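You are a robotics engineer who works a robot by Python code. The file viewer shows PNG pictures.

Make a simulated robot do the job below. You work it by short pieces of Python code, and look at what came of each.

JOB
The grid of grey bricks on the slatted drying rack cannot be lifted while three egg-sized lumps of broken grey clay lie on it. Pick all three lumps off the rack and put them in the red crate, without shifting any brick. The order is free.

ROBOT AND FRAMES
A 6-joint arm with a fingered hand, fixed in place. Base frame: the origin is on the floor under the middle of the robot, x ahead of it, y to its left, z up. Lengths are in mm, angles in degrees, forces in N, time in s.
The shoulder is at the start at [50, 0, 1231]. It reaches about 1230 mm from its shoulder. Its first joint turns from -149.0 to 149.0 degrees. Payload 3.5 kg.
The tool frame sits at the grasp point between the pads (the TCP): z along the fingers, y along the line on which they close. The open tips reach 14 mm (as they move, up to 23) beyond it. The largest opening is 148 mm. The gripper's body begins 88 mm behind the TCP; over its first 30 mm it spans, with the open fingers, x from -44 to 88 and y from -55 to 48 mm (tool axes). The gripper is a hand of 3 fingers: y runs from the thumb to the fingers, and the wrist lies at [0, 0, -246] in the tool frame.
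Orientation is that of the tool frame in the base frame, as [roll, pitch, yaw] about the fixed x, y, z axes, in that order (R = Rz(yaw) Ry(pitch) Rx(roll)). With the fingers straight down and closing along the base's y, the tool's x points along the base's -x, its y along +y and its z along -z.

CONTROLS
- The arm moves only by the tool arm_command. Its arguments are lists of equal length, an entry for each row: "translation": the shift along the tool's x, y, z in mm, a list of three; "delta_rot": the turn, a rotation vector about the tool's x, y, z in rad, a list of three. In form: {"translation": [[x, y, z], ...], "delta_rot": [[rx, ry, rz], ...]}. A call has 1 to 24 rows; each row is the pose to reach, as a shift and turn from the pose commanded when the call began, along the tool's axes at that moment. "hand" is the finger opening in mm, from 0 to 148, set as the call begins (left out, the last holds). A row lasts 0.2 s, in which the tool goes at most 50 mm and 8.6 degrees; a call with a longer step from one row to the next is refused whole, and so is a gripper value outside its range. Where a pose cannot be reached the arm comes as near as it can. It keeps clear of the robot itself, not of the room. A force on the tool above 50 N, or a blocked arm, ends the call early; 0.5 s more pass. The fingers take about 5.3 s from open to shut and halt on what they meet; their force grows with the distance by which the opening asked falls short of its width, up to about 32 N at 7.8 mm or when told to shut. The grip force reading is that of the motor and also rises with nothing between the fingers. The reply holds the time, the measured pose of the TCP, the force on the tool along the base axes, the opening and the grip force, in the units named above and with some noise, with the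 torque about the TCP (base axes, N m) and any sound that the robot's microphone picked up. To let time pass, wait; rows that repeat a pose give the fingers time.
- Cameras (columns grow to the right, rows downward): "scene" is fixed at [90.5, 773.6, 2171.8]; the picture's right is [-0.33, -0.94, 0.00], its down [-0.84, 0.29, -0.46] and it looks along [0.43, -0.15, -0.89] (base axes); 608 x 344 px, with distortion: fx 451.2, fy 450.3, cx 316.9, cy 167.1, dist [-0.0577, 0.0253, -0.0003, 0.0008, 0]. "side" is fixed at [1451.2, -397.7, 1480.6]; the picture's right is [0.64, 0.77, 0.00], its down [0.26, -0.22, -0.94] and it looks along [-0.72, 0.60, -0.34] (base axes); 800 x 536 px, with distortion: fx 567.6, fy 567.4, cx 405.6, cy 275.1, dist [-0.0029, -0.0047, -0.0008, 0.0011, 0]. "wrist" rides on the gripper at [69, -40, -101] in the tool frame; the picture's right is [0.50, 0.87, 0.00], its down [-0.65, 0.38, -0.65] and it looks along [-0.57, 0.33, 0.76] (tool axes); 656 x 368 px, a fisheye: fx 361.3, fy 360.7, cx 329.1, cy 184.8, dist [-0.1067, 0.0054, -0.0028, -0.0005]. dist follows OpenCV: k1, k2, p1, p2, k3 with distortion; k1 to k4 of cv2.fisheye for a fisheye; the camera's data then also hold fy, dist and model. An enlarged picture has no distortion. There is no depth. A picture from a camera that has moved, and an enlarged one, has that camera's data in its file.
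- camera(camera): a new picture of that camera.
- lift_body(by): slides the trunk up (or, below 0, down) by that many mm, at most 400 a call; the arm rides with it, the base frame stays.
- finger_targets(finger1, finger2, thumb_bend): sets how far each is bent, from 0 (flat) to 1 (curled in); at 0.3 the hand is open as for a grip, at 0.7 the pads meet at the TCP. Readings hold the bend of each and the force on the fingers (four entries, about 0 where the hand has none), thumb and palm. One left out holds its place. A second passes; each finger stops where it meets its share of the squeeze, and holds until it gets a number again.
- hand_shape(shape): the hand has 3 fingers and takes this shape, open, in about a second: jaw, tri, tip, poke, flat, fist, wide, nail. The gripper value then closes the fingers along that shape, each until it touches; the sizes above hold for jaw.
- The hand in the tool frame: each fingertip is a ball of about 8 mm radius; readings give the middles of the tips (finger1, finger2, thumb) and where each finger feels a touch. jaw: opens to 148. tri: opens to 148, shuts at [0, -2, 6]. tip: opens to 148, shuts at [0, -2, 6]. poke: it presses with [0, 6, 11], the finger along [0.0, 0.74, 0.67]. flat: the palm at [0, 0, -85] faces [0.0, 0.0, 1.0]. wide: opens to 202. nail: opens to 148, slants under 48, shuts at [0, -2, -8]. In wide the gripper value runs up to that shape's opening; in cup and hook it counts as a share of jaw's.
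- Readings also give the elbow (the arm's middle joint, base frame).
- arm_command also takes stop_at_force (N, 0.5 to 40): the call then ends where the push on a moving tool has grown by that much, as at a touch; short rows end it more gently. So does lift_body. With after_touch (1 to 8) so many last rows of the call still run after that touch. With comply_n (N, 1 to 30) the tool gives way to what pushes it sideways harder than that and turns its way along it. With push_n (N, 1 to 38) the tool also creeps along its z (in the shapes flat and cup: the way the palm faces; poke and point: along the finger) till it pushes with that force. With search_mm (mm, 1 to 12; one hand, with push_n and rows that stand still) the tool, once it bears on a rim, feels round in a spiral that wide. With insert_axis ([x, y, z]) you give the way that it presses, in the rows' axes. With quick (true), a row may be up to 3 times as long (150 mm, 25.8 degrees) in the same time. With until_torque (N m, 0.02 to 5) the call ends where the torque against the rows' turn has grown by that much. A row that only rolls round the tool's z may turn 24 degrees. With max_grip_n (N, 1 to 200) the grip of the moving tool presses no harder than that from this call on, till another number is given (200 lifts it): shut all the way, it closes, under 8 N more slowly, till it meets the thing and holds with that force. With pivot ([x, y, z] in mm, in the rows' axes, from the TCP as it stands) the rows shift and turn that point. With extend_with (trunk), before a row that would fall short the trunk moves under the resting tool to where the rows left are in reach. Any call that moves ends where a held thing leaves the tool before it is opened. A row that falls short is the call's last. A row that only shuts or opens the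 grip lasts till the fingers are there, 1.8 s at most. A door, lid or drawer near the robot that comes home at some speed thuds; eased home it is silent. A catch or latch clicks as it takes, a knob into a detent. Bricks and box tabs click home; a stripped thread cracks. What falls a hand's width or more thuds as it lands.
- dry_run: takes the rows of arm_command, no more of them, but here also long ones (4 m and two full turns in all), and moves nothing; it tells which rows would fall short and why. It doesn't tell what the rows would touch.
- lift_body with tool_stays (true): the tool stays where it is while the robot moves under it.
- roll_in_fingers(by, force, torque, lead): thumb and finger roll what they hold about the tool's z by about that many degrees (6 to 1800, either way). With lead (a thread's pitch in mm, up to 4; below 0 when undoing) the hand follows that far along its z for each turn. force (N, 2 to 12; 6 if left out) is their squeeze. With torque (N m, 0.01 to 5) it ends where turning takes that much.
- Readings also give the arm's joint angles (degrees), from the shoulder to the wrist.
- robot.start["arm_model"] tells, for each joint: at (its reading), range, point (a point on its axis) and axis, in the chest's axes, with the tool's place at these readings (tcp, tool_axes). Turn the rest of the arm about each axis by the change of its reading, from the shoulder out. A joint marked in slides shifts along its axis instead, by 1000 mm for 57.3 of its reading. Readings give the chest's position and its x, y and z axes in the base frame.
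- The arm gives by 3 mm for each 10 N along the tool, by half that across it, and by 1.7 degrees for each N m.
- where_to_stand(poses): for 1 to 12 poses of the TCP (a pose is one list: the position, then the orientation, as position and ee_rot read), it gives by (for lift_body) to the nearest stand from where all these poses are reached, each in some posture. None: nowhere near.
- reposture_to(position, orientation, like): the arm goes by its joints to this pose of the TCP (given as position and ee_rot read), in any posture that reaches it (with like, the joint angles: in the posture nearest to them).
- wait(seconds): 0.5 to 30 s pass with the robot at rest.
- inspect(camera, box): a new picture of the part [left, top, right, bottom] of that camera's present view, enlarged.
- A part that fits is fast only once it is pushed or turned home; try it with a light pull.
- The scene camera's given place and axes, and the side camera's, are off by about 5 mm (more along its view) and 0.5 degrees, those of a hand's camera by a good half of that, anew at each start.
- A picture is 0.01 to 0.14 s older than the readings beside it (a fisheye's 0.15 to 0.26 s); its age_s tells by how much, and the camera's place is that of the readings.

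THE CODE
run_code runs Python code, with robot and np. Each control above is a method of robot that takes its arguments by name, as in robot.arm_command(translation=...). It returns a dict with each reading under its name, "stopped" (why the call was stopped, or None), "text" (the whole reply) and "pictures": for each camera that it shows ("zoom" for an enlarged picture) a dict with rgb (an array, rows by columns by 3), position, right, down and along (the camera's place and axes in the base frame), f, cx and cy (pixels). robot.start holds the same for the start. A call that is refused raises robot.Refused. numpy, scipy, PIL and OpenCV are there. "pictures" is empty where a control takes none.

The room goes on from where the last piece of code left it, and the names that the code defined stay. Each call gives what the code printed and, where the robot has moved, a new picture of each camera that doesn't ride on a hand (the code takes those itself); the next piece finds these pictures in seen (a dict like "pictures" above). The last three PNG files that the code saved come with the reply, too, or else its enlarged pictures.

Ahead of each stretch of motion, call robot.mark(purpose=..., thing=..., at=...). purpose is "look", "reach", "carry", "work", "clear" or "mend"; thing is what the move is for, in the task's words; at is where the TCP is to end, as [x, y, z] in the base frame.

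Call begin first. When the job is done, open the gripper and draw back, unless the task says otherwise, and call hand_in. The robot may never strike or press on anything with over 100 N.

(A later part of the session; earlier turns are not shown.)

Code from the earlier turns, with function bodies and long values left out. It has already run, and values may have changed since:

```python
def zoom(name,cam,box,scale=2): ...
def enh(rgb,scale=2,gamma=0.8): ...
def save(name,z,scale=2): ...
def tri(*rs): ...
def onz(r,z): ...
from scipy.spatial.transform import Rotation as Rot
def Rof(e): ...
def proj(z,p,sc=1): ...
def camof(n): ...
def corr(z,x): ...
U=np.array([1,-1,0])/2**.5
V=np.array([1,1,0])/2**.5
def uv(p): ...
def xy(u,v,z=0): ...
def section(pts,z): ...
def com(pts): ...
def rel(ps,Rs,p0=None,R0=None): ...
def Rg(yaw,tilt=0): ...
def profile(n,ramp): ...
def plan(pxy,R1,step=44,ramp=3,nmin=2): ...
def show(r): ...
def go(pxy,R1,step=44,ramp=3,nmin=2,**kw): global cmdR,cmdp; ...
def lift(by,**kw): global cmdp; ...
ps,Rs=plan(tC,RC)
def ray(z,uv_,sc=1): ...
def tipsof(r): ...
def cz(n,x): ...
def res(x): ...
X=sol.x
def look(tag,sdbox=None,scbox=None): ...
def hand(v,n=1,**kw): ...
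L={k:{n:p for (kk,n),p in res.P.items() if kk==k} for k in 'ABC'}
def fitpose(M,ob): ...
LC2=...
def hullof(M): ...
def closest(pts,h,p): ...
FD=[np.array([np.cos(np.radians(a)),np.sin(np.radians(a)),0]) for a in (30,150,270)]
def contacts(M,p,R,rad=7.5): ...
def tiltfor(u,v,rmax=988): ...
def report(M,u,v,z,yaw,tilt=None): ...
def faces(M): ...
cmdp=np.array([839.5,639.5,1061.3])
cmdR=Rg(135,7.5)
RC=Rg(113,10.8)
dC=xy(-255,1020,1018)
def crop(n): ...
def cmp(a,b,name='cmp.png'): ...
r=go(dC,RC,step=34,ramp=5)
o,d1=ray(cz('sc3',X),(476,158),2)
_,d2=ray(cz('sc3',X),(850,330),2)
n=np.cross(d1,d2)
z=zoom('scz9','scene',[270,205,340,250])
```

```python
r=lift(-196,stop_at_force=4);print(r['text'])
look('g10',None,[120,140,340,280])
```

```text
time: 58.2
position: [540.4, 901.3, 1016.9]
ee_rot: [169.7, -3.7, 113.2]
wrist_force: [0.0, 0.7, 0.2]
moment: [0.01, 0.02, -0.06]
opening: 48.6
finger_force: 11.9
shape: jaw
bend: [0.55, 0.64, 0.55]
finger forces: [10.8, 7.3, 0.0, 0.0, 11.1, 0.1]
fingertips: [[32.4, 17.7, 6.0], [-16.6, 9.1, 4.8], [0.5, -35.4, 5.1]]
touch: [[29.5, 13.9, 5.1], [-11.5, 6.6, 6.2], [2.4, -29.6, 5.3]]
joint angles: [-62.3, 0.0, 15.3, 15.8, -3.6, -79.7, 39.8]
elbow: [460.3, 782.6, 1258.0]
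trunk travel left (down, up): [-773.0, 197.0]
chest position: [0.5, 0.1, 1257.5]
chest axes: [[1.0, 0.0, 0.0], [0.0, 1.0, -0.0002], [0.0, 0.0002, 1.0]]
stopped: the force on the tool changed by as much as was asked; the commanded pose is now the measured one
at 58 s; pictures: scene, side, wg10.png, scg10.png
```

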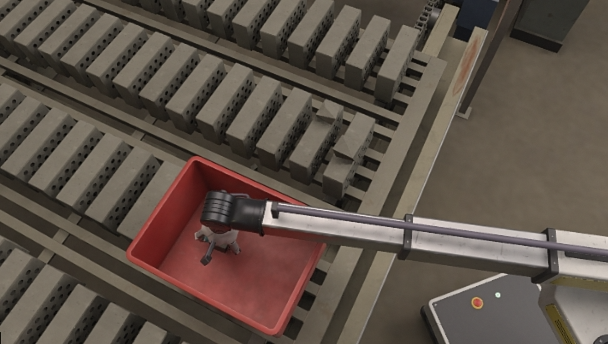

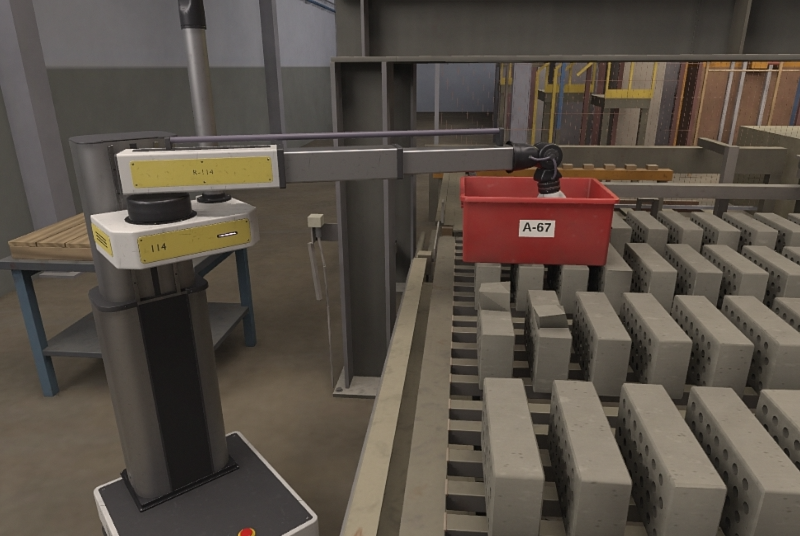

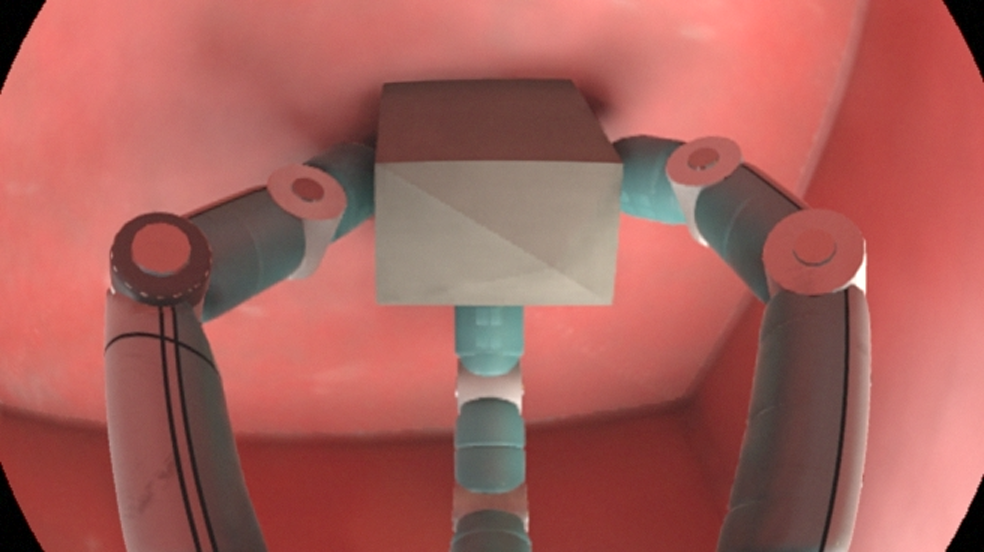

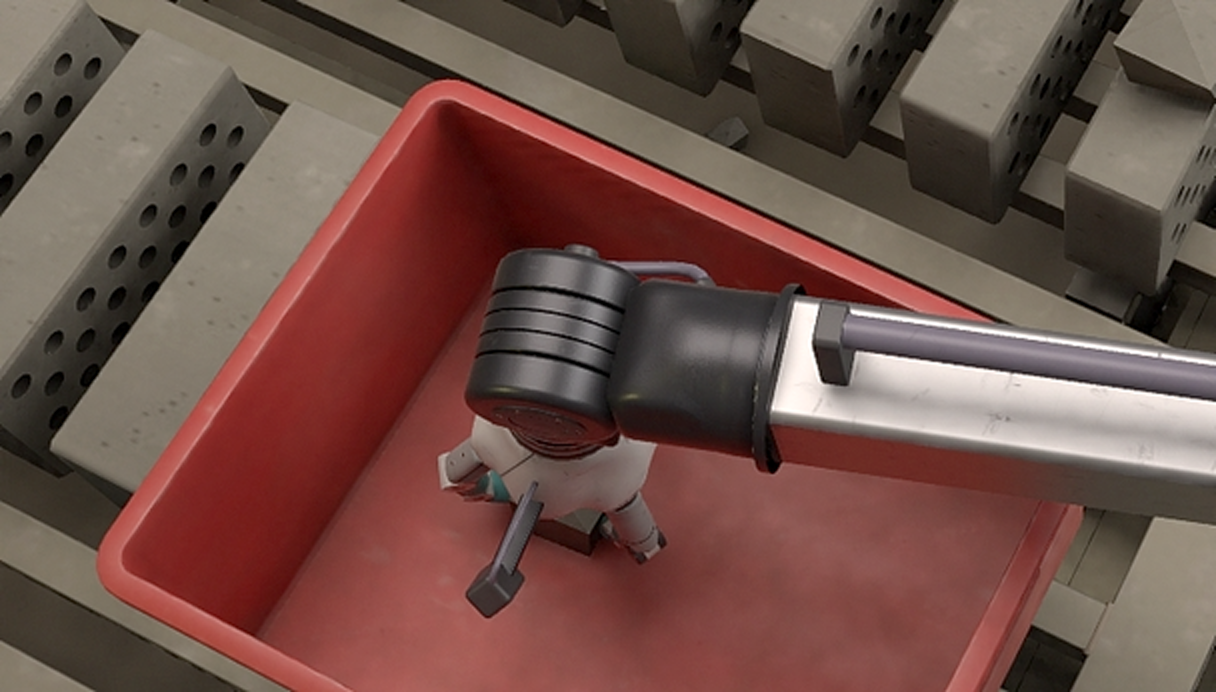

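```python
robot.mark(purpose='clear',thing='far lump of broken grey clay',at=[cmdp[0],cmdp[1],1212.0])
r=hand(76,1);show(r)
assert r['opening']>70
r=lift(195);show(r)
look('g11',None,[120,140,340,280])
def fastc(M,rad=6.5):
    pts,h=hullof(M)
    k=400;i=np.arange(k)+.5;ph=np.arccos(1-2*i/k);th=np.pi*(1+5**.5)*i
    S=np.c_[np.cos(th)*np.sin(ph),np.sin(th)*np.sin(ph),np.cos(ph)]
    az=np.radians(np.arange(0,360,3));el=np.radians(np.arange(-60,61,3))
    S=np.array([[np.cos(a)*np.cos(e),np.sin(a)*np.cos(e),np.sin(e)] for a in az for e in el])
    N=np.vstack([h.equations[:,:3],S]);off=(N@pts.T).max(1)+rad
    return N,off
def evalg(NO,p,R):
    N,off=NO;c0=p+R[:,2]*6;b=off-N@c0;out=[]
    for d in FD:
        d=R@d;a=N@d;t=np.where(a>1e-3,b/np.maximum(a,1e-3),1e9);i=t.argmin()
        out.append((t[i],c0+d*t[i]-N[i]*6.5,N[i],d))
    return out
def score(NO,p,R,c,wt,F=10):
    o=evalg(NO,p,R);Q=np.array([x[1] for x in o])
    lam=np.linalg.solve(np.vstack([Q[:,:2].T,np.ones(3)]),np.r_[c[:2],1])
    ang=[]
    for (r_,q,n,d),l in zip(o,lam):
        f=d*F-np.array([0,0,1])*wt*l;ang.append(np.degrees(np.arccos(n@f/np.linalg.norm(f))))
    return max(ang)+max(0,15-min(x[0] for x in o))*2,ang,lam
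best={}
for k,zs in (('B',(1008,1011,1014)),('A',(1010,1015,1020))):
    NO=fastc(L[k]);c,vol=com(np.array(list(L[k].values())));wt=vol*.0019*9.8;out=[]
    for yaw in range(70,190,4):
        bb=None
        for z in zs:
            g=np.arange(-18,19,3)
            Sx=np.array([[score(NO,c*[1,1,0]+xy(du,dv,z),Rg(yaw),c,wt)[0] for dv in g] for du in g])
            W=np.max([Sx[1:-1,1:-1],Sx[2:,1:-1],Sx[:-2,1:-1],Sx[1:-1,2:],Sx[1:-1,:-2]],0)
            i,j=np.unravel_index(W.argmin(),W.shape)
            if bb is None or W[i,j]<bb[0]: bb=(round(W[i,j],1),yaw,int(g[i+1]),int(g[j+1]),z)
        out.append(bb)
    print(k,uv(c),wt);print([tuple(map(float,b)) for b in sorted(out)[:10]])
```

```text
stopped None; time 60.0; position [540.4, 901.2, 1017.2]; ee_rot [169.7, -3.8, 113.1]; wrist_force [0.6, 0.6, 4.8]; moment [-0.06, 0.11, -0.02]; opening 77.8; finger_force 0.1; bend [0.49, 0.5, 0.49]; finger forces [0.1, 0.0, 0.0, 0.1, 4.1, 0.0]; fingertips [[41.0, 23.1, 6.4], [-39.9, 22.6, 5.7], [0.1, -47.4, 6.5]]; trunk travel left (down, up) [-773.0, 197.0]; 
stopped None; time 62.7; position [540.6, 902.5, 1210.8]; ee_rot [169.6, -3.9, 113.2]; wrist_force [0.4, 0.1, 0.7]; moment [0.0, 0.02, -0.02]; opening 75.8; finger_force 0.0; bend [0.49, 0.5, 0.49]; finger forces [0.1, 0.0, 0.0, 0.1, 0.1, 0.0]; fingertips [[40.2, 23.0, 6.3], [-39.9, 22.6, 5.7], [-0.1, -46.2, 5.3]]; trunk travel left (down, up) [-968.0, 2.0]; 
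B [ 231.4  939.9 1008.8] 1.693937326563264
[(17.6, 154.0, 9.0, 15.0, 1014.0), (18.3, 158.0, 0.0, 6.0, 1008.0), (20.1, 98.0, -3.0, -9.0, 1014.0), (20.1, 162.0, 3.0, 6.0, 1008.0), (20.7, 126.0, -6.0, 15.0, 1011.0), (20.7, 150.0, 6.0, 15.0, 1014.0), (21.6, 122.0, 3.0, 6.0, 1008.0), (22.1, 94.0, 0.0, -6.0, 1011.0), (23.0, 106.0, 0.0, 6.0, 1011.0), (23.4, 110.0, 0.0, 12.0, 1014.0)]
A [ 141.2  831.7 1013.3] 3.069620832096958
[(18.9, 86.0, 9.0, -3.0, 1010.0), (18.9, 158.0, 9.0, 0.0, 1010.0), (20.7, 94.0, 9.0, 6.0, 1010.0), (20.8, 70.0, -3.0, -12.0, 1020.0), (20.8, 90.0, 0.0, -3.0, 1020.0), (21.0, 186.0, 3.0, -12.0, 1015.0), (22.0, 154.0, 9.0, 6.0, 1015.0), (22.2, 102.0, -9.0, -9.0, 1010.0), (23.4, 162.0, 3.0, -15.0, 1010.0), (23.5, 122.0, 9.0, -9.0, 1020.0)]
at 63 s; pictures: scene, side, wg11.png, scg11.png
```

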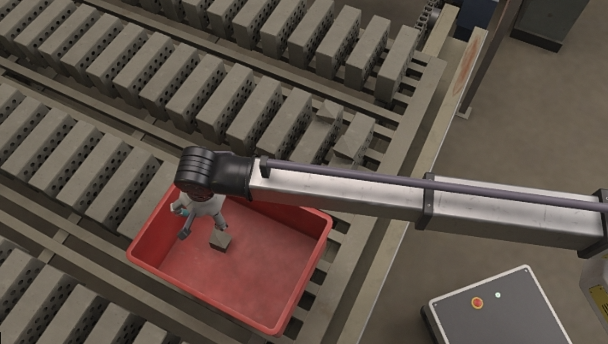

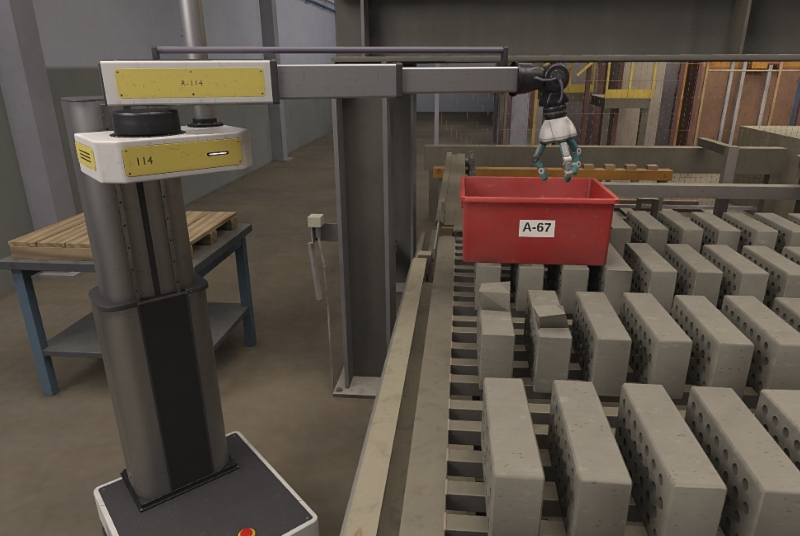

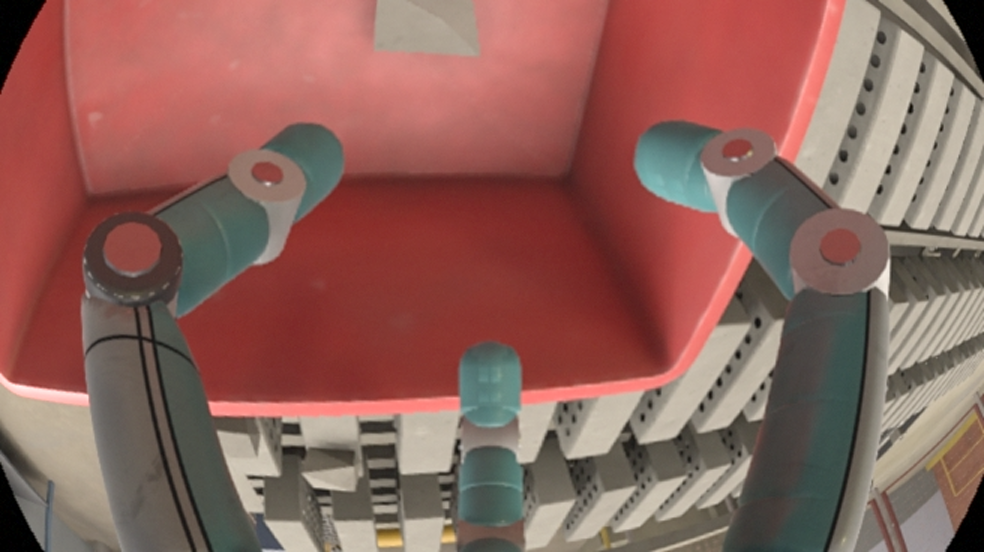

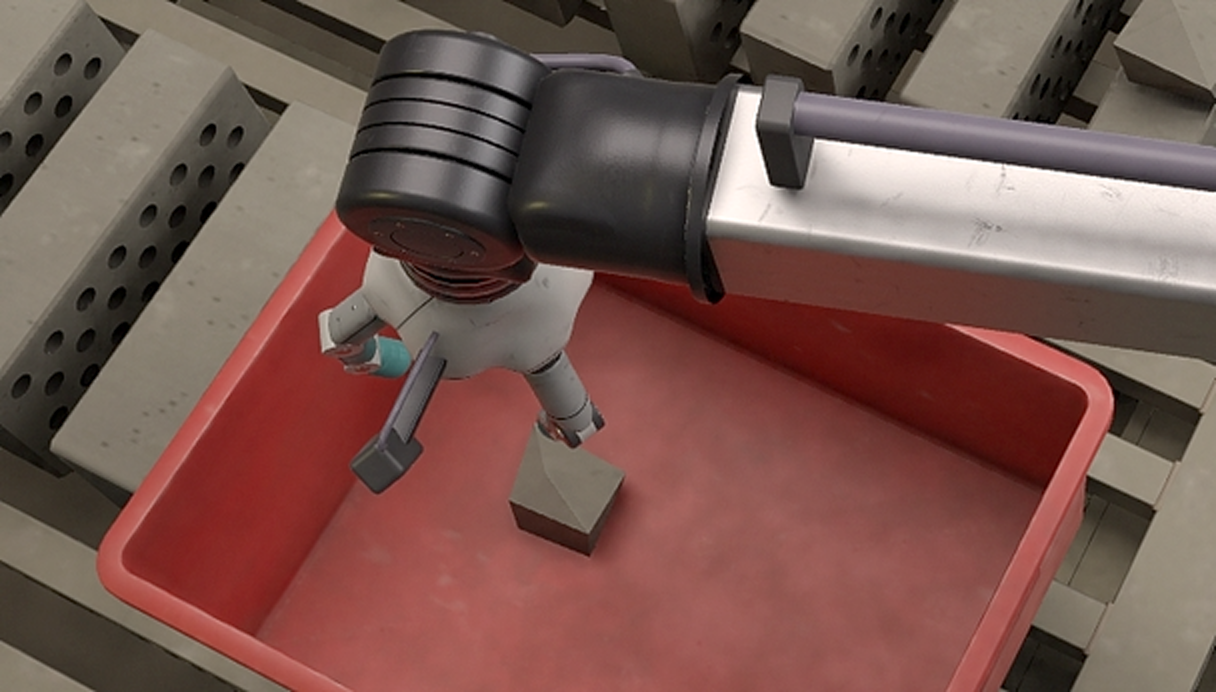

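```python
def edged(M,q):
    ds=[]
    for a,b in [(n,'b'+n) for n in('nr','nl','fl','fr')]+[('nr','nl'),('nl','fl'),('fl','fr'),('fr','nr')]:
        x,y=M[a],M[b];ds.append(np.linalg.norm(q-(x+(y-x)*np.clip((q-x)@(y-x)/((y-x)@(y-x)),0,1))))
    return min(ds)
def score2(M,NO,p,R,c,wt,F=10):
    o=evalg(NO,p,R);Q=np.array([x[1] for x in o])
    lam=np.linalg.solve(np.vstack([Q[:,:2].T,np.ones(3)]),np.r_[c[:2],1])
    ang=[]
    for (r_,q,n,d),l in zip(o,lam):
        f=d*F-np.array([0,0,1])*wt*l;ang.append(np.degrees(np.arccos(n@f/np.linalg.norm(f))))
    e=[edged(M,q) for q in Q]
    return max(ang)+max(0,17-min(x[0] for x in o))*2+max(0,8.5-min(e))*10,ang,lam,e
for k,zs in (('B',(1009,1012,1015)),('A',(1012,1018,1024))):
    NO=fastc(L[k]);c,vol=com(np.array(list(L[k].values())));wt=vol*.0019*9.8
    print(k,uv(c))
    for yaw in range(70,190,5):
        R=Rg(yaw);g=np.arange(-16,17,2)
        b=min((score2(L[k],NO,c*[1,1,0]+xy(du,dv,z),R,c,wt)[0]+.02*np.hypot(du,dv),du,dv,z) for dv in g for du in g for z in zs)
        if b[0]<42:
            p=c*[1,1,0]+xy(*b[1:]);sc_=score2(L[k],NO,p,R,c,wt)
            print(yaw,np.array(b),np.array(sc_[1]),sc_[2],np.array(sc_[3]),[(round(x[0]),round(np.degrees(np.arctan2(x[2]@V,x[2]@U))),round(np.degrees(np.arcsin(x[2][2])))) for x in evalg(NO,p,R)])
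```

```text
B [ 231.4  939.9 1008.8]
70 [  40.7    6.    16.  1009. ] [19.4 40.4 36.7] [0.  0.5 0.5] [10.1 18.3 15.6] [(21, 88, 19), (27, 4, -20), (42, 172, -22)]
75 [  36.2    2.    16.  1009. ] [19.3 35.9 25.1] [0.  0.5 0.5] [15.6 18.3 18.3] [(22, 88, 19), (30, 4, -20), (39, -174, 3)]
80 [  31.9   -4.    16.  1009. ] [ 6.7 31.5 29.9] [0.  0.5 0.4] [15.  18.4 18.3] [(21, 102, 0), (36, 4, -20), (34, -174, 3)]
85 [  32.8   -6.    -2.  1009. ] [ 3.8 28.  32.7] [0.4 0.4 0.2] [ 8.6 10.3  8.8] [(38, 102, 0), (38, 4, -20), (30, -171, 9)]
90 [  37.7   -4.     2.  1012. ] [ 4.3 24.1 37.6] [0.3 0.4 0.3] [ 9.5 13.9  8.6] [(35, 102, 0), (35, 4, -20), (35, -171, 9)]
100 [  40.8   12.    -4.  1012. ] [27.  19.2 40.6] [0.4 0.3 0.3] [13.6 14.2  8.5] [(45, 93, 12), (18, 4, -20), (40, -86, -18)]
105 [  36.1   12.     2.  1012. ] [18.6 15.4 35.9] [0.4 0.3 0.4] [14.1 15.7  9.1] [(40, 102, 0), (17, 5, -17), (45, -86, -18)]
110 [  31.6   10.    10.  1009. ] [23.4 14.2 31.3] [0.3 0.3 0.4] [12.4 17.4  8.8] [(32, 102, 0), (17, 5, -17), (51, -86, -18)]
115 [  28.6    8.     8.  1015. ] [28.4 15.  27.1] [0.3 0.3 0.4] [ 8.9 14.2 10.3] [(36, 102, 0), (22, 5, -17), (49, -86, -18)]
120 [  33.7    8.    12.  1015. ] [33.4 17.6 22.8] [0.3 0.3 0.4] [ 8.5  9.7 10.3] [(33, 102, 0), (21, 5, -17), (51, -86, -18)]
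125 [  35.7   -8.   -16.  1009. ] [35.3 21.8 22.4] [ 0.5  0.5 -0. ] [15.2 17.8  8.7] [(30, 172, -22), (39, 4, -20), (20, -86, -18)]
130 [  31.6    2.   -16.  1009. ] [31.3 25.8 19.5] [0.5 0.5 0. ] [15.  17.6 16. ] [(40, 172, -22), (29, 4, -20), (19, -86, -18)]
135 [  27.8   -4.   -16.  1009. ] [27.5 27.4 17.9] [0.4 0.5 0. ] [15.5 18.9 16.1] [(32, 172, -22), (37, 5, -17), (20, -86, -18)]
140 [  32.2    2.   -16.  1009. ] [23.9 31.9 12.7] [0.5 0.5 0. ] [15.5 18.9 16.4] [(37, 172, -22), (32, 5, -17), (19, -81, -12)]
145 [  36.7    6.   -16.  1009. ] [20.9 36.4 12.4] [ 0.5  0.5 -0. ] [15.7 18.9 14.6] [(40, 172, -22), (29, 5, -17), (18, -81, -12)]
150 [  41.3   10.   -16.  1009. ] [22.3 41.  14. ] [ 0.5  0.6 -0. ] [18.4 18.8  9.4] [(43, -174, 3), (26, 5, -17), (18, -81, -12)]
160 [  38.8   -6.    14.  1012. ] [18.8 38.5 17.9] [0.4 0.2 0.4] [11.7  9.4  9. ] [(25, 172, -22), (27, 88, 19), (53, -81, -12)]
165 [  35.1   -6.     6.  1015. ] [ 8.7 34.9 22.7] [0.3 0.3 0.4] [11.9  9.2  9.1] [(27, -174, 3), (34, 88, 19), (46, -81, -12)]
170 [  31.7   -8.     2.  1015. ] [12.4 31.5 27.4] [0.3 0.3 0.4] [12.7 12.3  9. ] [(24, -171, 9), (37, 88, 19), (44, -81, -12)]
175 [  32.2  -14.     0.  1009. ] [ 7.1 28.6 31.9] [0.2 0.4 0.4] [17.6 17.8 10. ] [(18, -177, -3), (40, 88, 19), (44, -81, -12)]
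180 [  37.  -14.   -8. 1009.] [11.7 26.3 36.7] [0.2 0.4 0.4] [17.4 16.6 12.2] [(17, -171, 9), (47, 88, 19), (36, -81, -12)]
185 [  41.9  -14.   -10.  1009. ] [14.8 22.1 41.5] [0.1 0.4 0.4] [14.1 15.2 10.1] [(17, -171, 9), (48, 102, 0), (36, -81, -12)]
A [ 141.2  831.7 1013.3]
70 [  28.5    4.    -2.  1012. ] [11.8 28.4 19.2] [0.4 0.2 0.4] [22.1  8.7 12.9] [(40, 96, -12), (37, -7, -1), (41, -170, -18)]
75 [  23.6    4.    -2.  1012. ] [ 7.6 23.5 23.4] [0.4 0.3 0.3] [23.7 12.2  9.1] [(40, 96, -12), (36, -7, -1), (42, -170, -18)]
80 [  27.1   10.    16.  1012. ] [ 9.6 19.  26.7] [0.2 0.4 0.5] [21.6 24.4 17.5] [(22, 96, -12), (31, -7, -1), (54, -170, -18)]
85 [  31.7   -2.    16.  1012. ] [11.2 14.7 31.4] [0.1 0.4 0.4] [24.5 24.4 20.9] [(21, 96, -12), (42, -7, -1), (43, -170, -18)]
90 [  36.1  -16.    16.  1012. ] [15.4 11.  35.7] [0.  0.5 0.5] [ 9.5 24.4 22.7] [(20, 96, -12), (55, -7, -1), (28, -170, -18)]
95 [  35.3    0.   -14.  1024. ] [15.1  6.5 35. ] [0.4 0.4 0.2] [12.7 12.8  8.6] [(55, 96, -12), (36, -7, -1), (31, -95, 2)]
100 [  30.3    2.   -16.  1012. ] [19.8  6.  30. ] [0.4 0.4 0.2] [ 8.8 13.2 10.3] [(56, 96, -12), (33, -7, -1), (28, -95, 2)]
105 [  25.6    4.   -10.  1012. ] [24.8  8.5 25.4] [0.4 0.4 0.2] [ 8.6 22.1 11.5] [(52, 96, -12), (32, -7, -1), (34, -95, 2)]
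110 [  29.7   16.    -2.  1012. ] [29.4 11.8 21.6] [0.4 0.2 0.4] [19.9 24.4 22. ] [(47, 96, -12), (21, -7, -1), (42, -95, 2)]
115 [  34.6   16.     6.  1012. ] [34.3 16.1 17.6] [0.4 0.1 0.4] [21.2 20.1 22.9] [(40, 96, -12), (22, 1, 11), (49, -95, 2)]
120 [  39.5   16.    14.  1012. ] [39.1 18.6 19.3] [0.5 0.1 0.5] [24.  10.2 22.9] [(32, 96, -12), (22, 1, 11), (56, -85, -9)]
125 [  39.7   -4.    -8.  1018. ] [39.5 26.2  8.5] [0.3 0.4 0.3] [ 9.3 19.6 16.6] [(43, 180, -5), (43, 1, 11), (32, -95, 2)]
130 [  34.6   -2.    -4.  1024. ] [34.5 29.5  8.3] [0.3 0.4 0.3] [ 9.4 13.3 11.9] [(43, 180, -5), (41, 1, 11), (35, -95, 2)]
135 [  33.1    0.     0.  1024. ] [29.6 33.1 10.6] [0.3 0.3 0.4] [ 8.6  9.2 12.2] [(43, 180, -5), (41, 1, 11), (40, -95, 2)]
140 [  37.2    8.    -2.  1012. ] [24.6 37.   2.4] [0.4 0.2 0.4] [ 9.  11.2 16.5] [(49, 180, -5), (36, 1, 11), (37, -85, -9)]
145 [  41.5   12.     0.  1018. ] [19.7 41.3  5.9] [0.4 0.2 0.4] [11.1  9.2  8.7] [(52, 180, -5), (32, 1, 11), (40, -85, -9)]
150 [  41.   -6.   10. 1012.] [14.6 40.8 10.4] [0.3 0.3 0.4] [ 9.5 10.2 20.5] [(32, 180, -5), (38, 85, 3), (51, -85, -9)]
155 [  35.9    0.    10.  1012. ] [ 9.8 35.7 15.4] [0.4 0.2 0.4] [11.2  8.7 10. ] [(37, 180, -5), (35, 85, 3), (52, -85, -9)]
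160 [  31.1   -2.     6.  1012. ] [ 5.  31.  20.4] [0.4 0.3 0.4] [18.5 11.4  8.9] [(35, 180, -5), (38, 85, 3), (49, -85, -9)]
165 [  26.5   -2.    -2.  1012. ] [14.8 26.4 25.5] [0.4 0.3 0.3] [22.9 10.7  8.5] [(34, -170, -18), (45, 85, 3), (42, -85, -9)]
170 [  30.5   -8.     0.  1012. ] [13.6 22.8 30.3] [0.3 0.4 0.3] [22.9 21.1  8.6] [(28, -170, -18), (42, 87, 0), (47, -85, -9)]
175 [  35.5  -14.     0.  1012. ] [14.4 25.7 35.2] [0.2 0.4 0.4] [22.8 24.   9.2] [(22, -170, -18), (40, 96, -12), (51, -85, -9)]
180 [  38.6    8.     2.  1024. ] [15.4 13.4 38.4] [0.4 0.3 0.3] [11.5 11.5  9.2] [(47, 180, -5), (36, 85, 3), (38, -7, -1)]
185 [  33.5    2.     2.  1024. ] [20.2 10.7 33.5] [0.3 0.4 0.3] [11.2 13.2  8.6] [(42, 180, -5), (36, 85, 3), (43, -7, -1)]
at 63 s; pictures: none, as the robot has not moved
```

```python
tB=xy(231,931,1009.5);RB=Rg(135,0)
report(L['B'],231,931,1009.5,135,0)
robot.mark(purpose='reach',thing='middle lump of broken grey clay',at=tB.tolist())
r=go(tB,RB,hand=100);show(r);print(uv(cmdp),uv(np.array(r['position'])))
for t in tipsof(r): print(uv(t))
look('b1',[470,180,660,350])
```

```text
grip 231 931 1009.5 135 tilt 0.0
   f1 r 36.0 tip [ 199.8  949.  1003.5] touch [ 206.7  948.  1006.3] az 172 el -22 off-normal 31
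   f2 r 33.8 tip [ 260.3  947.9 1003.5] touch [ 253.2  947.3 1005.7] az 5 el -17 off-normal 30
   th r 27.7 tip [ 231.   903.3 1003.5] touch [ 230.5  910.5 1005.8] az -86 el -18 off-normal 18
Traceback (most recent call last):
  File "code29", line 5, in <module>
    r=go(tB,RB,hand=100);show(r);print(uv(cmdp),uv(np.array(r['position'])))
  File "code10", line 27, in go
    assert t.startswith('every row'),t
           ~~~~~~~~~~~~^^^^^^^^^^^^^
AssertionError: would fall short: row 13, 14 (row 13: the arm can't take that pose from this posture; short by 25.0 mm and 1.0 degrees; no clear posture reaches the last pose from here; with extend_with the robot looks for a place from which the rows are in reach)
fingertips at the last pose, as now bent (base frame): [[809.0, 539.0, 1203.0], [865.0, 482.0, 1204.0], [788.0, 462.0, 1203.0]]
at 63 s; pictures: scene, side
```

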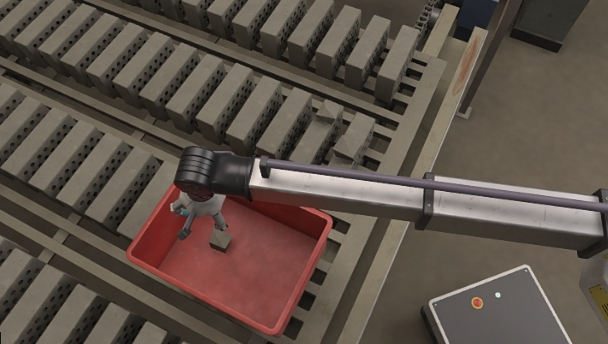

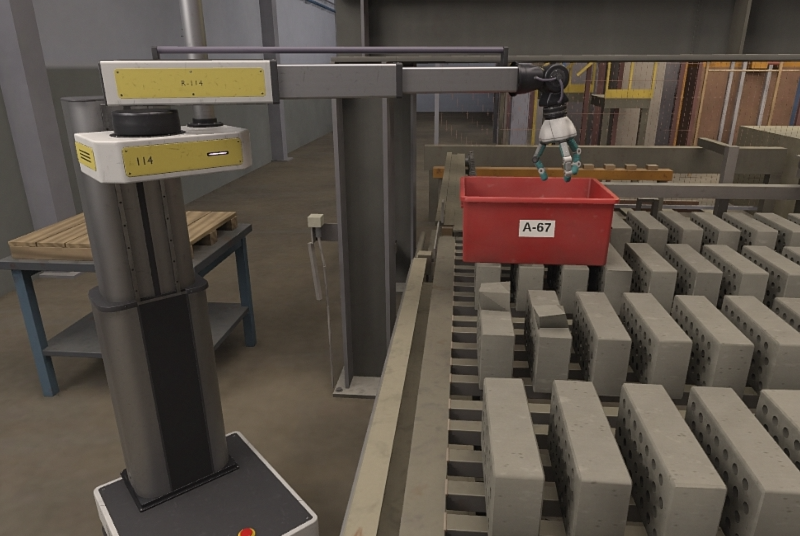

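```python
import ast
def drytips(t,rv=(0,0,0)):
    tx=robot.dry_run(translation=[list(map(float,t))],delta_rot=[list(map(float,rv))])['text']
    return np.array(ast.literal_eval(tx.split('(base frame):')[1].strip().split('\n')[0])).mean(0)
def sync():
    global cmdp,cmdR
    M=np.array([(drytips(e*3000)-drytips(-e*3000))/6000 for e in np.eye(3)]).T
    a,_,b=np.linalg.svd(M);R=a@b
    p=np.mean([drytips([0,0,0])]+[drytips([0,0,0],e*np.pi) for e in np.eye(3)],0)
    print('sync',p-cmdp,np.round(np.degrees(Rot.from_matrix(R@cmdR.T).as_rotvec()),2).tolist())
    cmdp,cmdR=p,R
sync()
ps,Rs=plan(tB,RB);print(ps[-1],robot.dry_run(**rel(ps,Rs))['text'])
```

```text
Traceback (most recent call last):
  File "code30", line 13, in <module>
    sync()
    ~~~~^^
  File "code30", line 8, in sync
    M=np.array([(drytips(e*3000)-drytips(-e*3000))/6000 for e in np.eye(3)]).T
                 ~~~~~~~^^^^^^^^
  File "code30", line 4, in drytips
    tx=robot.dry_run(translation=[list(map(float,t))],delta_rot=[list(map(float,rv))])['text']
       ~~~~~~~~~~~~~^^^^^^^^^^^^^^^^^^^^^^^^^^^^^^^^^^^^^^^^^^^^^^^^^^^^^^^^^^^^^^^^^^
Refused: 3000.0 is not a number from -1500 to 1500
at 63 s; pictures: none, as the robot has not moved
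```

```python
def sync():
    global cmdp,cmdR
    M=np.array([(drytips(e*1400)-drytips(-e*1400))/2800 for e in np.eye(3)]).T
    a,_,b=np.linalg.svd(M);R=a@b
    p=np.mean([drytips([0,0,0])]+[drytips([0,0,0],e*3.14) for e in np.eye(3)],0)
    print('sync',p-cmdp,np.round(np.degrees(Rot.from_matrix(R@cmdR.T).as_rotvec()),2).tolist())
    cmdp,cmdR=p,R
sync()
ps,Rs=plan(tB,RB);print(ps[-1],robot.dry_run(**rel(ps,Rs))['text'])
```

```text
sync [ 0.3  0.3 -0.3] [-0.06, -0.39, -0.21]
[ 821.7  495.  1207. ] every row is in reach
fingertips at the last pose, as now bent (base frame): [[810.0, 539.0, 1201.0], [866.0, 483.0, 1201.0], [789.0, 462.0, 1201.0]]
at 63 s; pictures: scene, side
```

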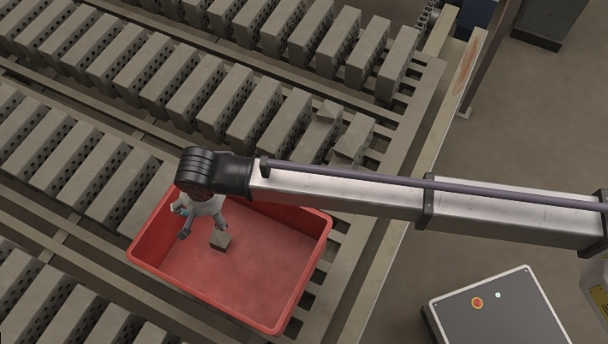

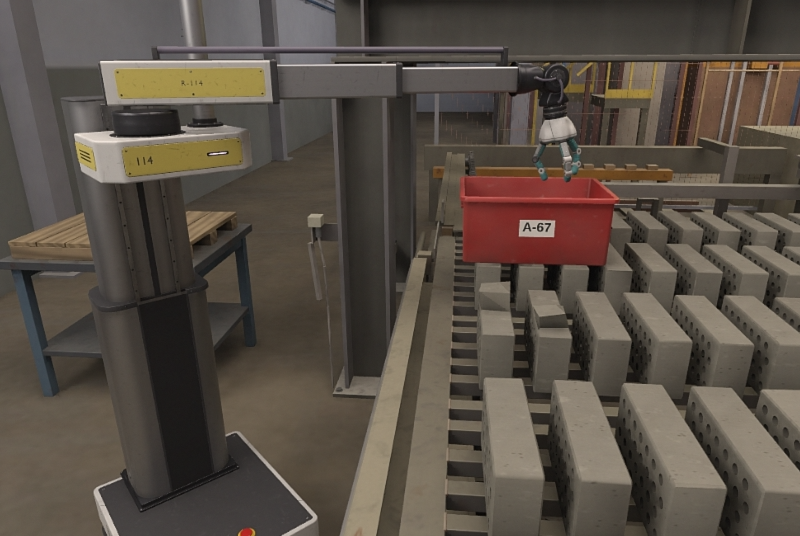

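```python
robot.mark(purpose='reach',thing='middle lump of broken grey clay',at=tB.tolist())
r=go(tB,RB,hand=100);show(r);print(uv(cmdp),uv(np.array(r['position'])))
for t in tipsof(r): print(uv(t))
look('b1',[470,180,660,350])
```

```text
stopped None; time 66.0; position [821.7, 495.1, 1206.0]; ee_rot [179.7, 0.0, 135.1]; wrist_force [-0.1, -0.5, -0.1]; moment [0.0, -0.02, 0.0]; opening 98.7; finger_force 0.1; bend [0.43, 0.43, 0.44]; finger forces [0.0, 0.0, 0.1, 0.0, 0.1, 0.1]; fingertips [[50.0, 28.7, 6.6], [-50.3, 29.1, 5.9], [0.0, -58.0, 6.1]]; trunk travel left (down, up) [-968.0, 2.0]; 
[ 231.  931. 1207.] [ 230.9  931.1 1206. ]
[ 180.9  959.8 1199.6]
[ 281.2  960.3 1200.3]
[ 231.   873.2 1199.6]
at 66 s; pictures: scene, side, wb1.png, sdb1.png
```

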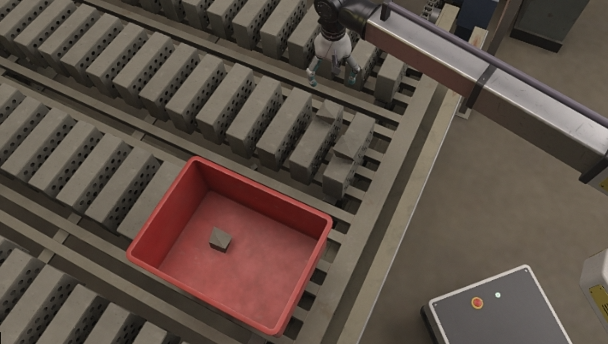

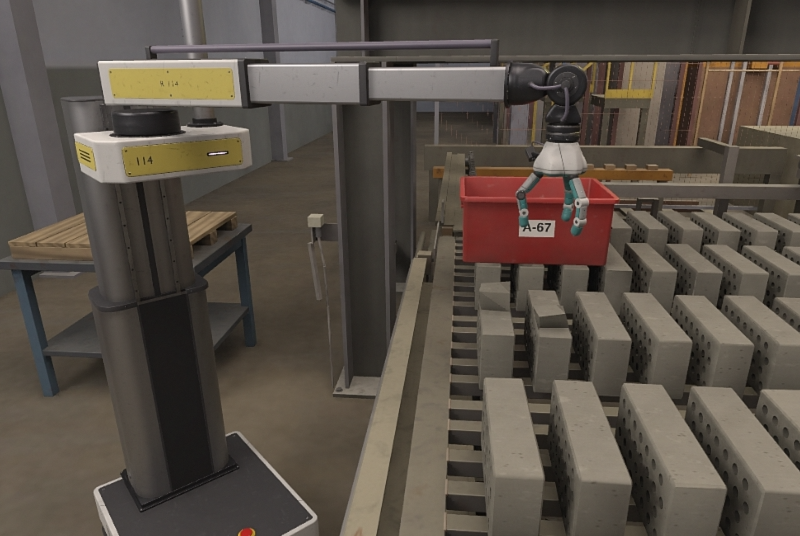

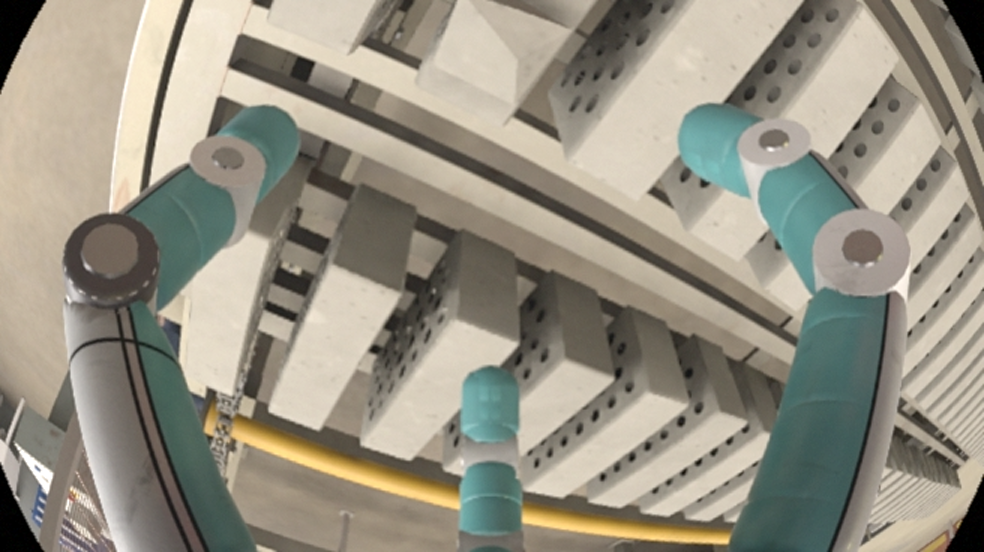

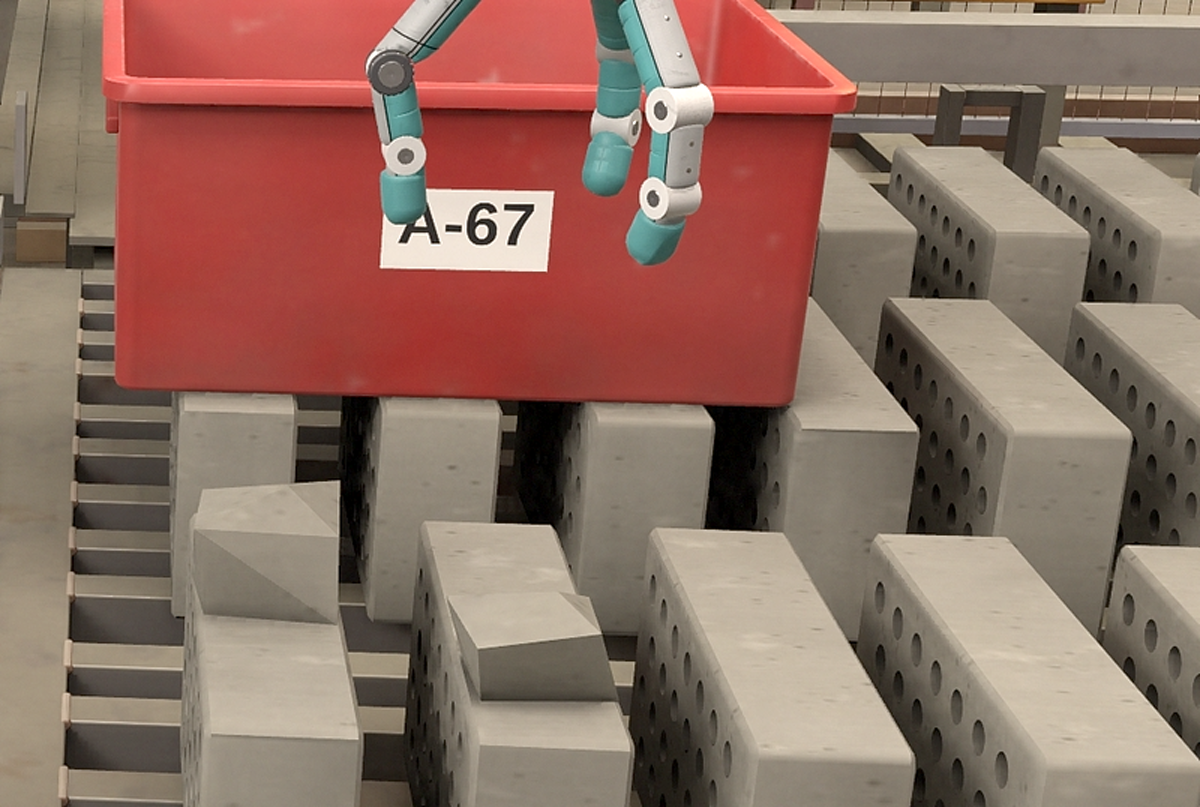

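```python
err=[uv(onz(ray(cz('wb1',X),a,1.5),L['B'][n][2])-L['B'][n]) for n,a in {'nr':(515,105),'nl':(430,66),'fr':(571,30)}.items()]
print(err);assert np.abs(np.mean(err,0)).max()<4
r=lift(-196.5);show(r)
for t in tipsof(r): print(uv(t))
look('b2',[480,260,630,360])
```

```text
[array([-1.5, -1.1,  0. ]), array([ 1.3, -3.5,  0. ]), array([-1.1, -1.8,  0. ])]
stopped None; time 68.8; position [822.1, 494.9, 1010.1]; ee_rot [179.7, 0.0, 135.1]; wrist_force [-0.2, 0.5, -0.8]; moment [-0.04, -0.02, -0.01]; opening 98.7; finger_force 0.1; bend [0.43, 0.43, 0.44]; finger forces [0.0, 0.0, 0.0, 0.0, 0.0, 0.0]; fingertips [[50.0, 28.7, 6.6], [-50.3, 29.1, 5.9], [0.0, -58.0, 6.1]]; trunk travel left (down, up) [-771.0, 199.0]; 
[ 181.3  959.9 1003.7]
[ 281.6  960.5 1004.4]
[ 231.5  873.3 1003.7]
at 69 s; pictures: scene, side, wb2.png, sdb2.png
```

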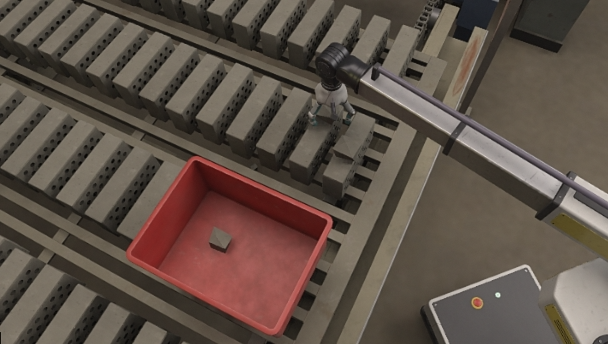

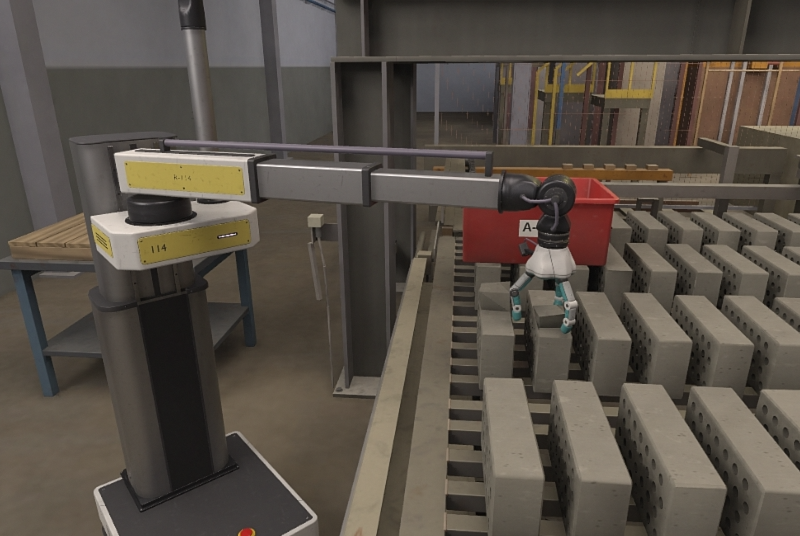

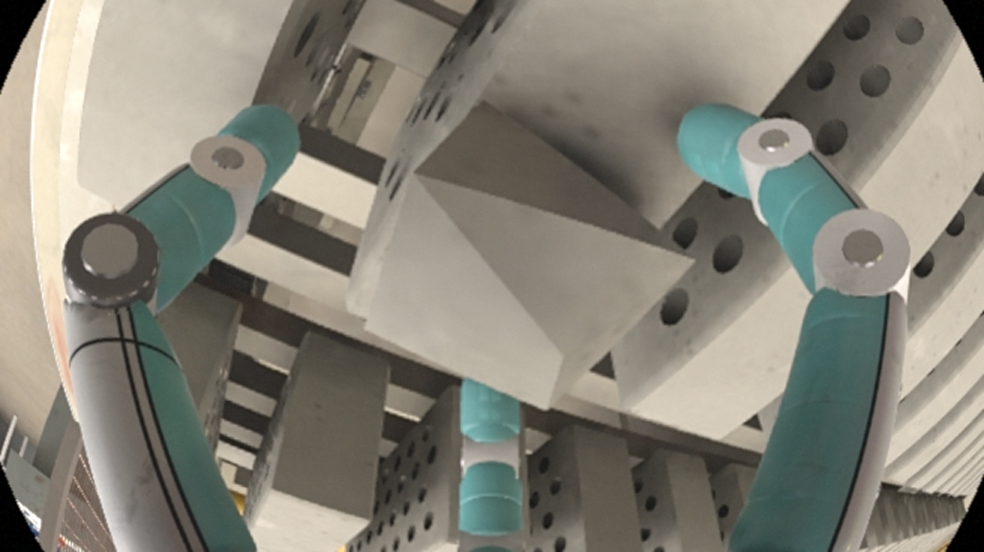

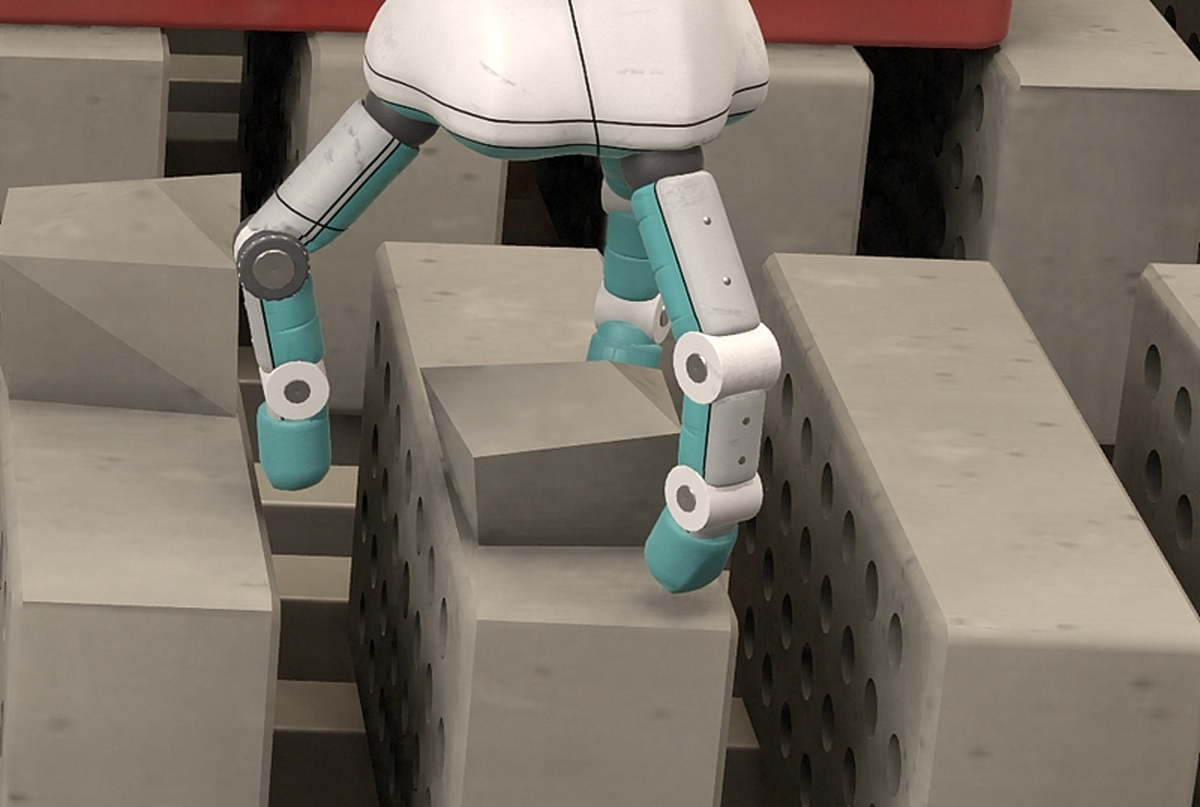

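```python
r=hand(0,1,max_grip_n=12);print(r['text'])
for t in tipsof(r): print(uv(t))
look('b3',[480,260,630,360])
```

```text
time: 71.6
position: [822.2, 495.2, 1009.9]
ee_rot: [179.7, 0.0, 135.1]
wrist_force: [0.4, 0.5, -0.9]
mean force: [0.03, -0.01, -0.19]
moment: [-0.01, -0.01, 0.03]
opening: 46.4
finger_force: 11.7
shape: jaw
bend: [0.55, 0.57, 0.6]
finger forces: [8.8, 8.5, 0.0, 0.0, 7.8, 0.1]
fingertips: [[30.8, 17.4, 5.8], [-27.6, 14.8, 5.0], [-0.5, -24.1, 4.7]]
touch: [[25.8, 17.1, 2.6], [-22.3, 14.8, 3.9], [-0.1, -19.7, 2.8]]
joint angles: [-32.7, 0.0, 13.4, 13.8, 0.0, -89.8, -12.4]
elbow: [735.3, 437.7, 1258.0]
joints allow a turn about the tool's z of: [180.0, -160.0]
trunk travel left (down, up): [-771.0, 199.0]
chest position: [0.2, 0.5, 1256.5]
chest axes: [[1.0, 0.0, -0.0001], [0.0, 1.0, -0.0002], [0.0001, 0.0002, 1.0]]
[ 200.4  948.9 1004.2]
[ 258.8  946.4 1005. ]
[ 231.8  907.5 1005.1]
at 72 s; pictures: scene, side, wb3.png, sdb3.png
```

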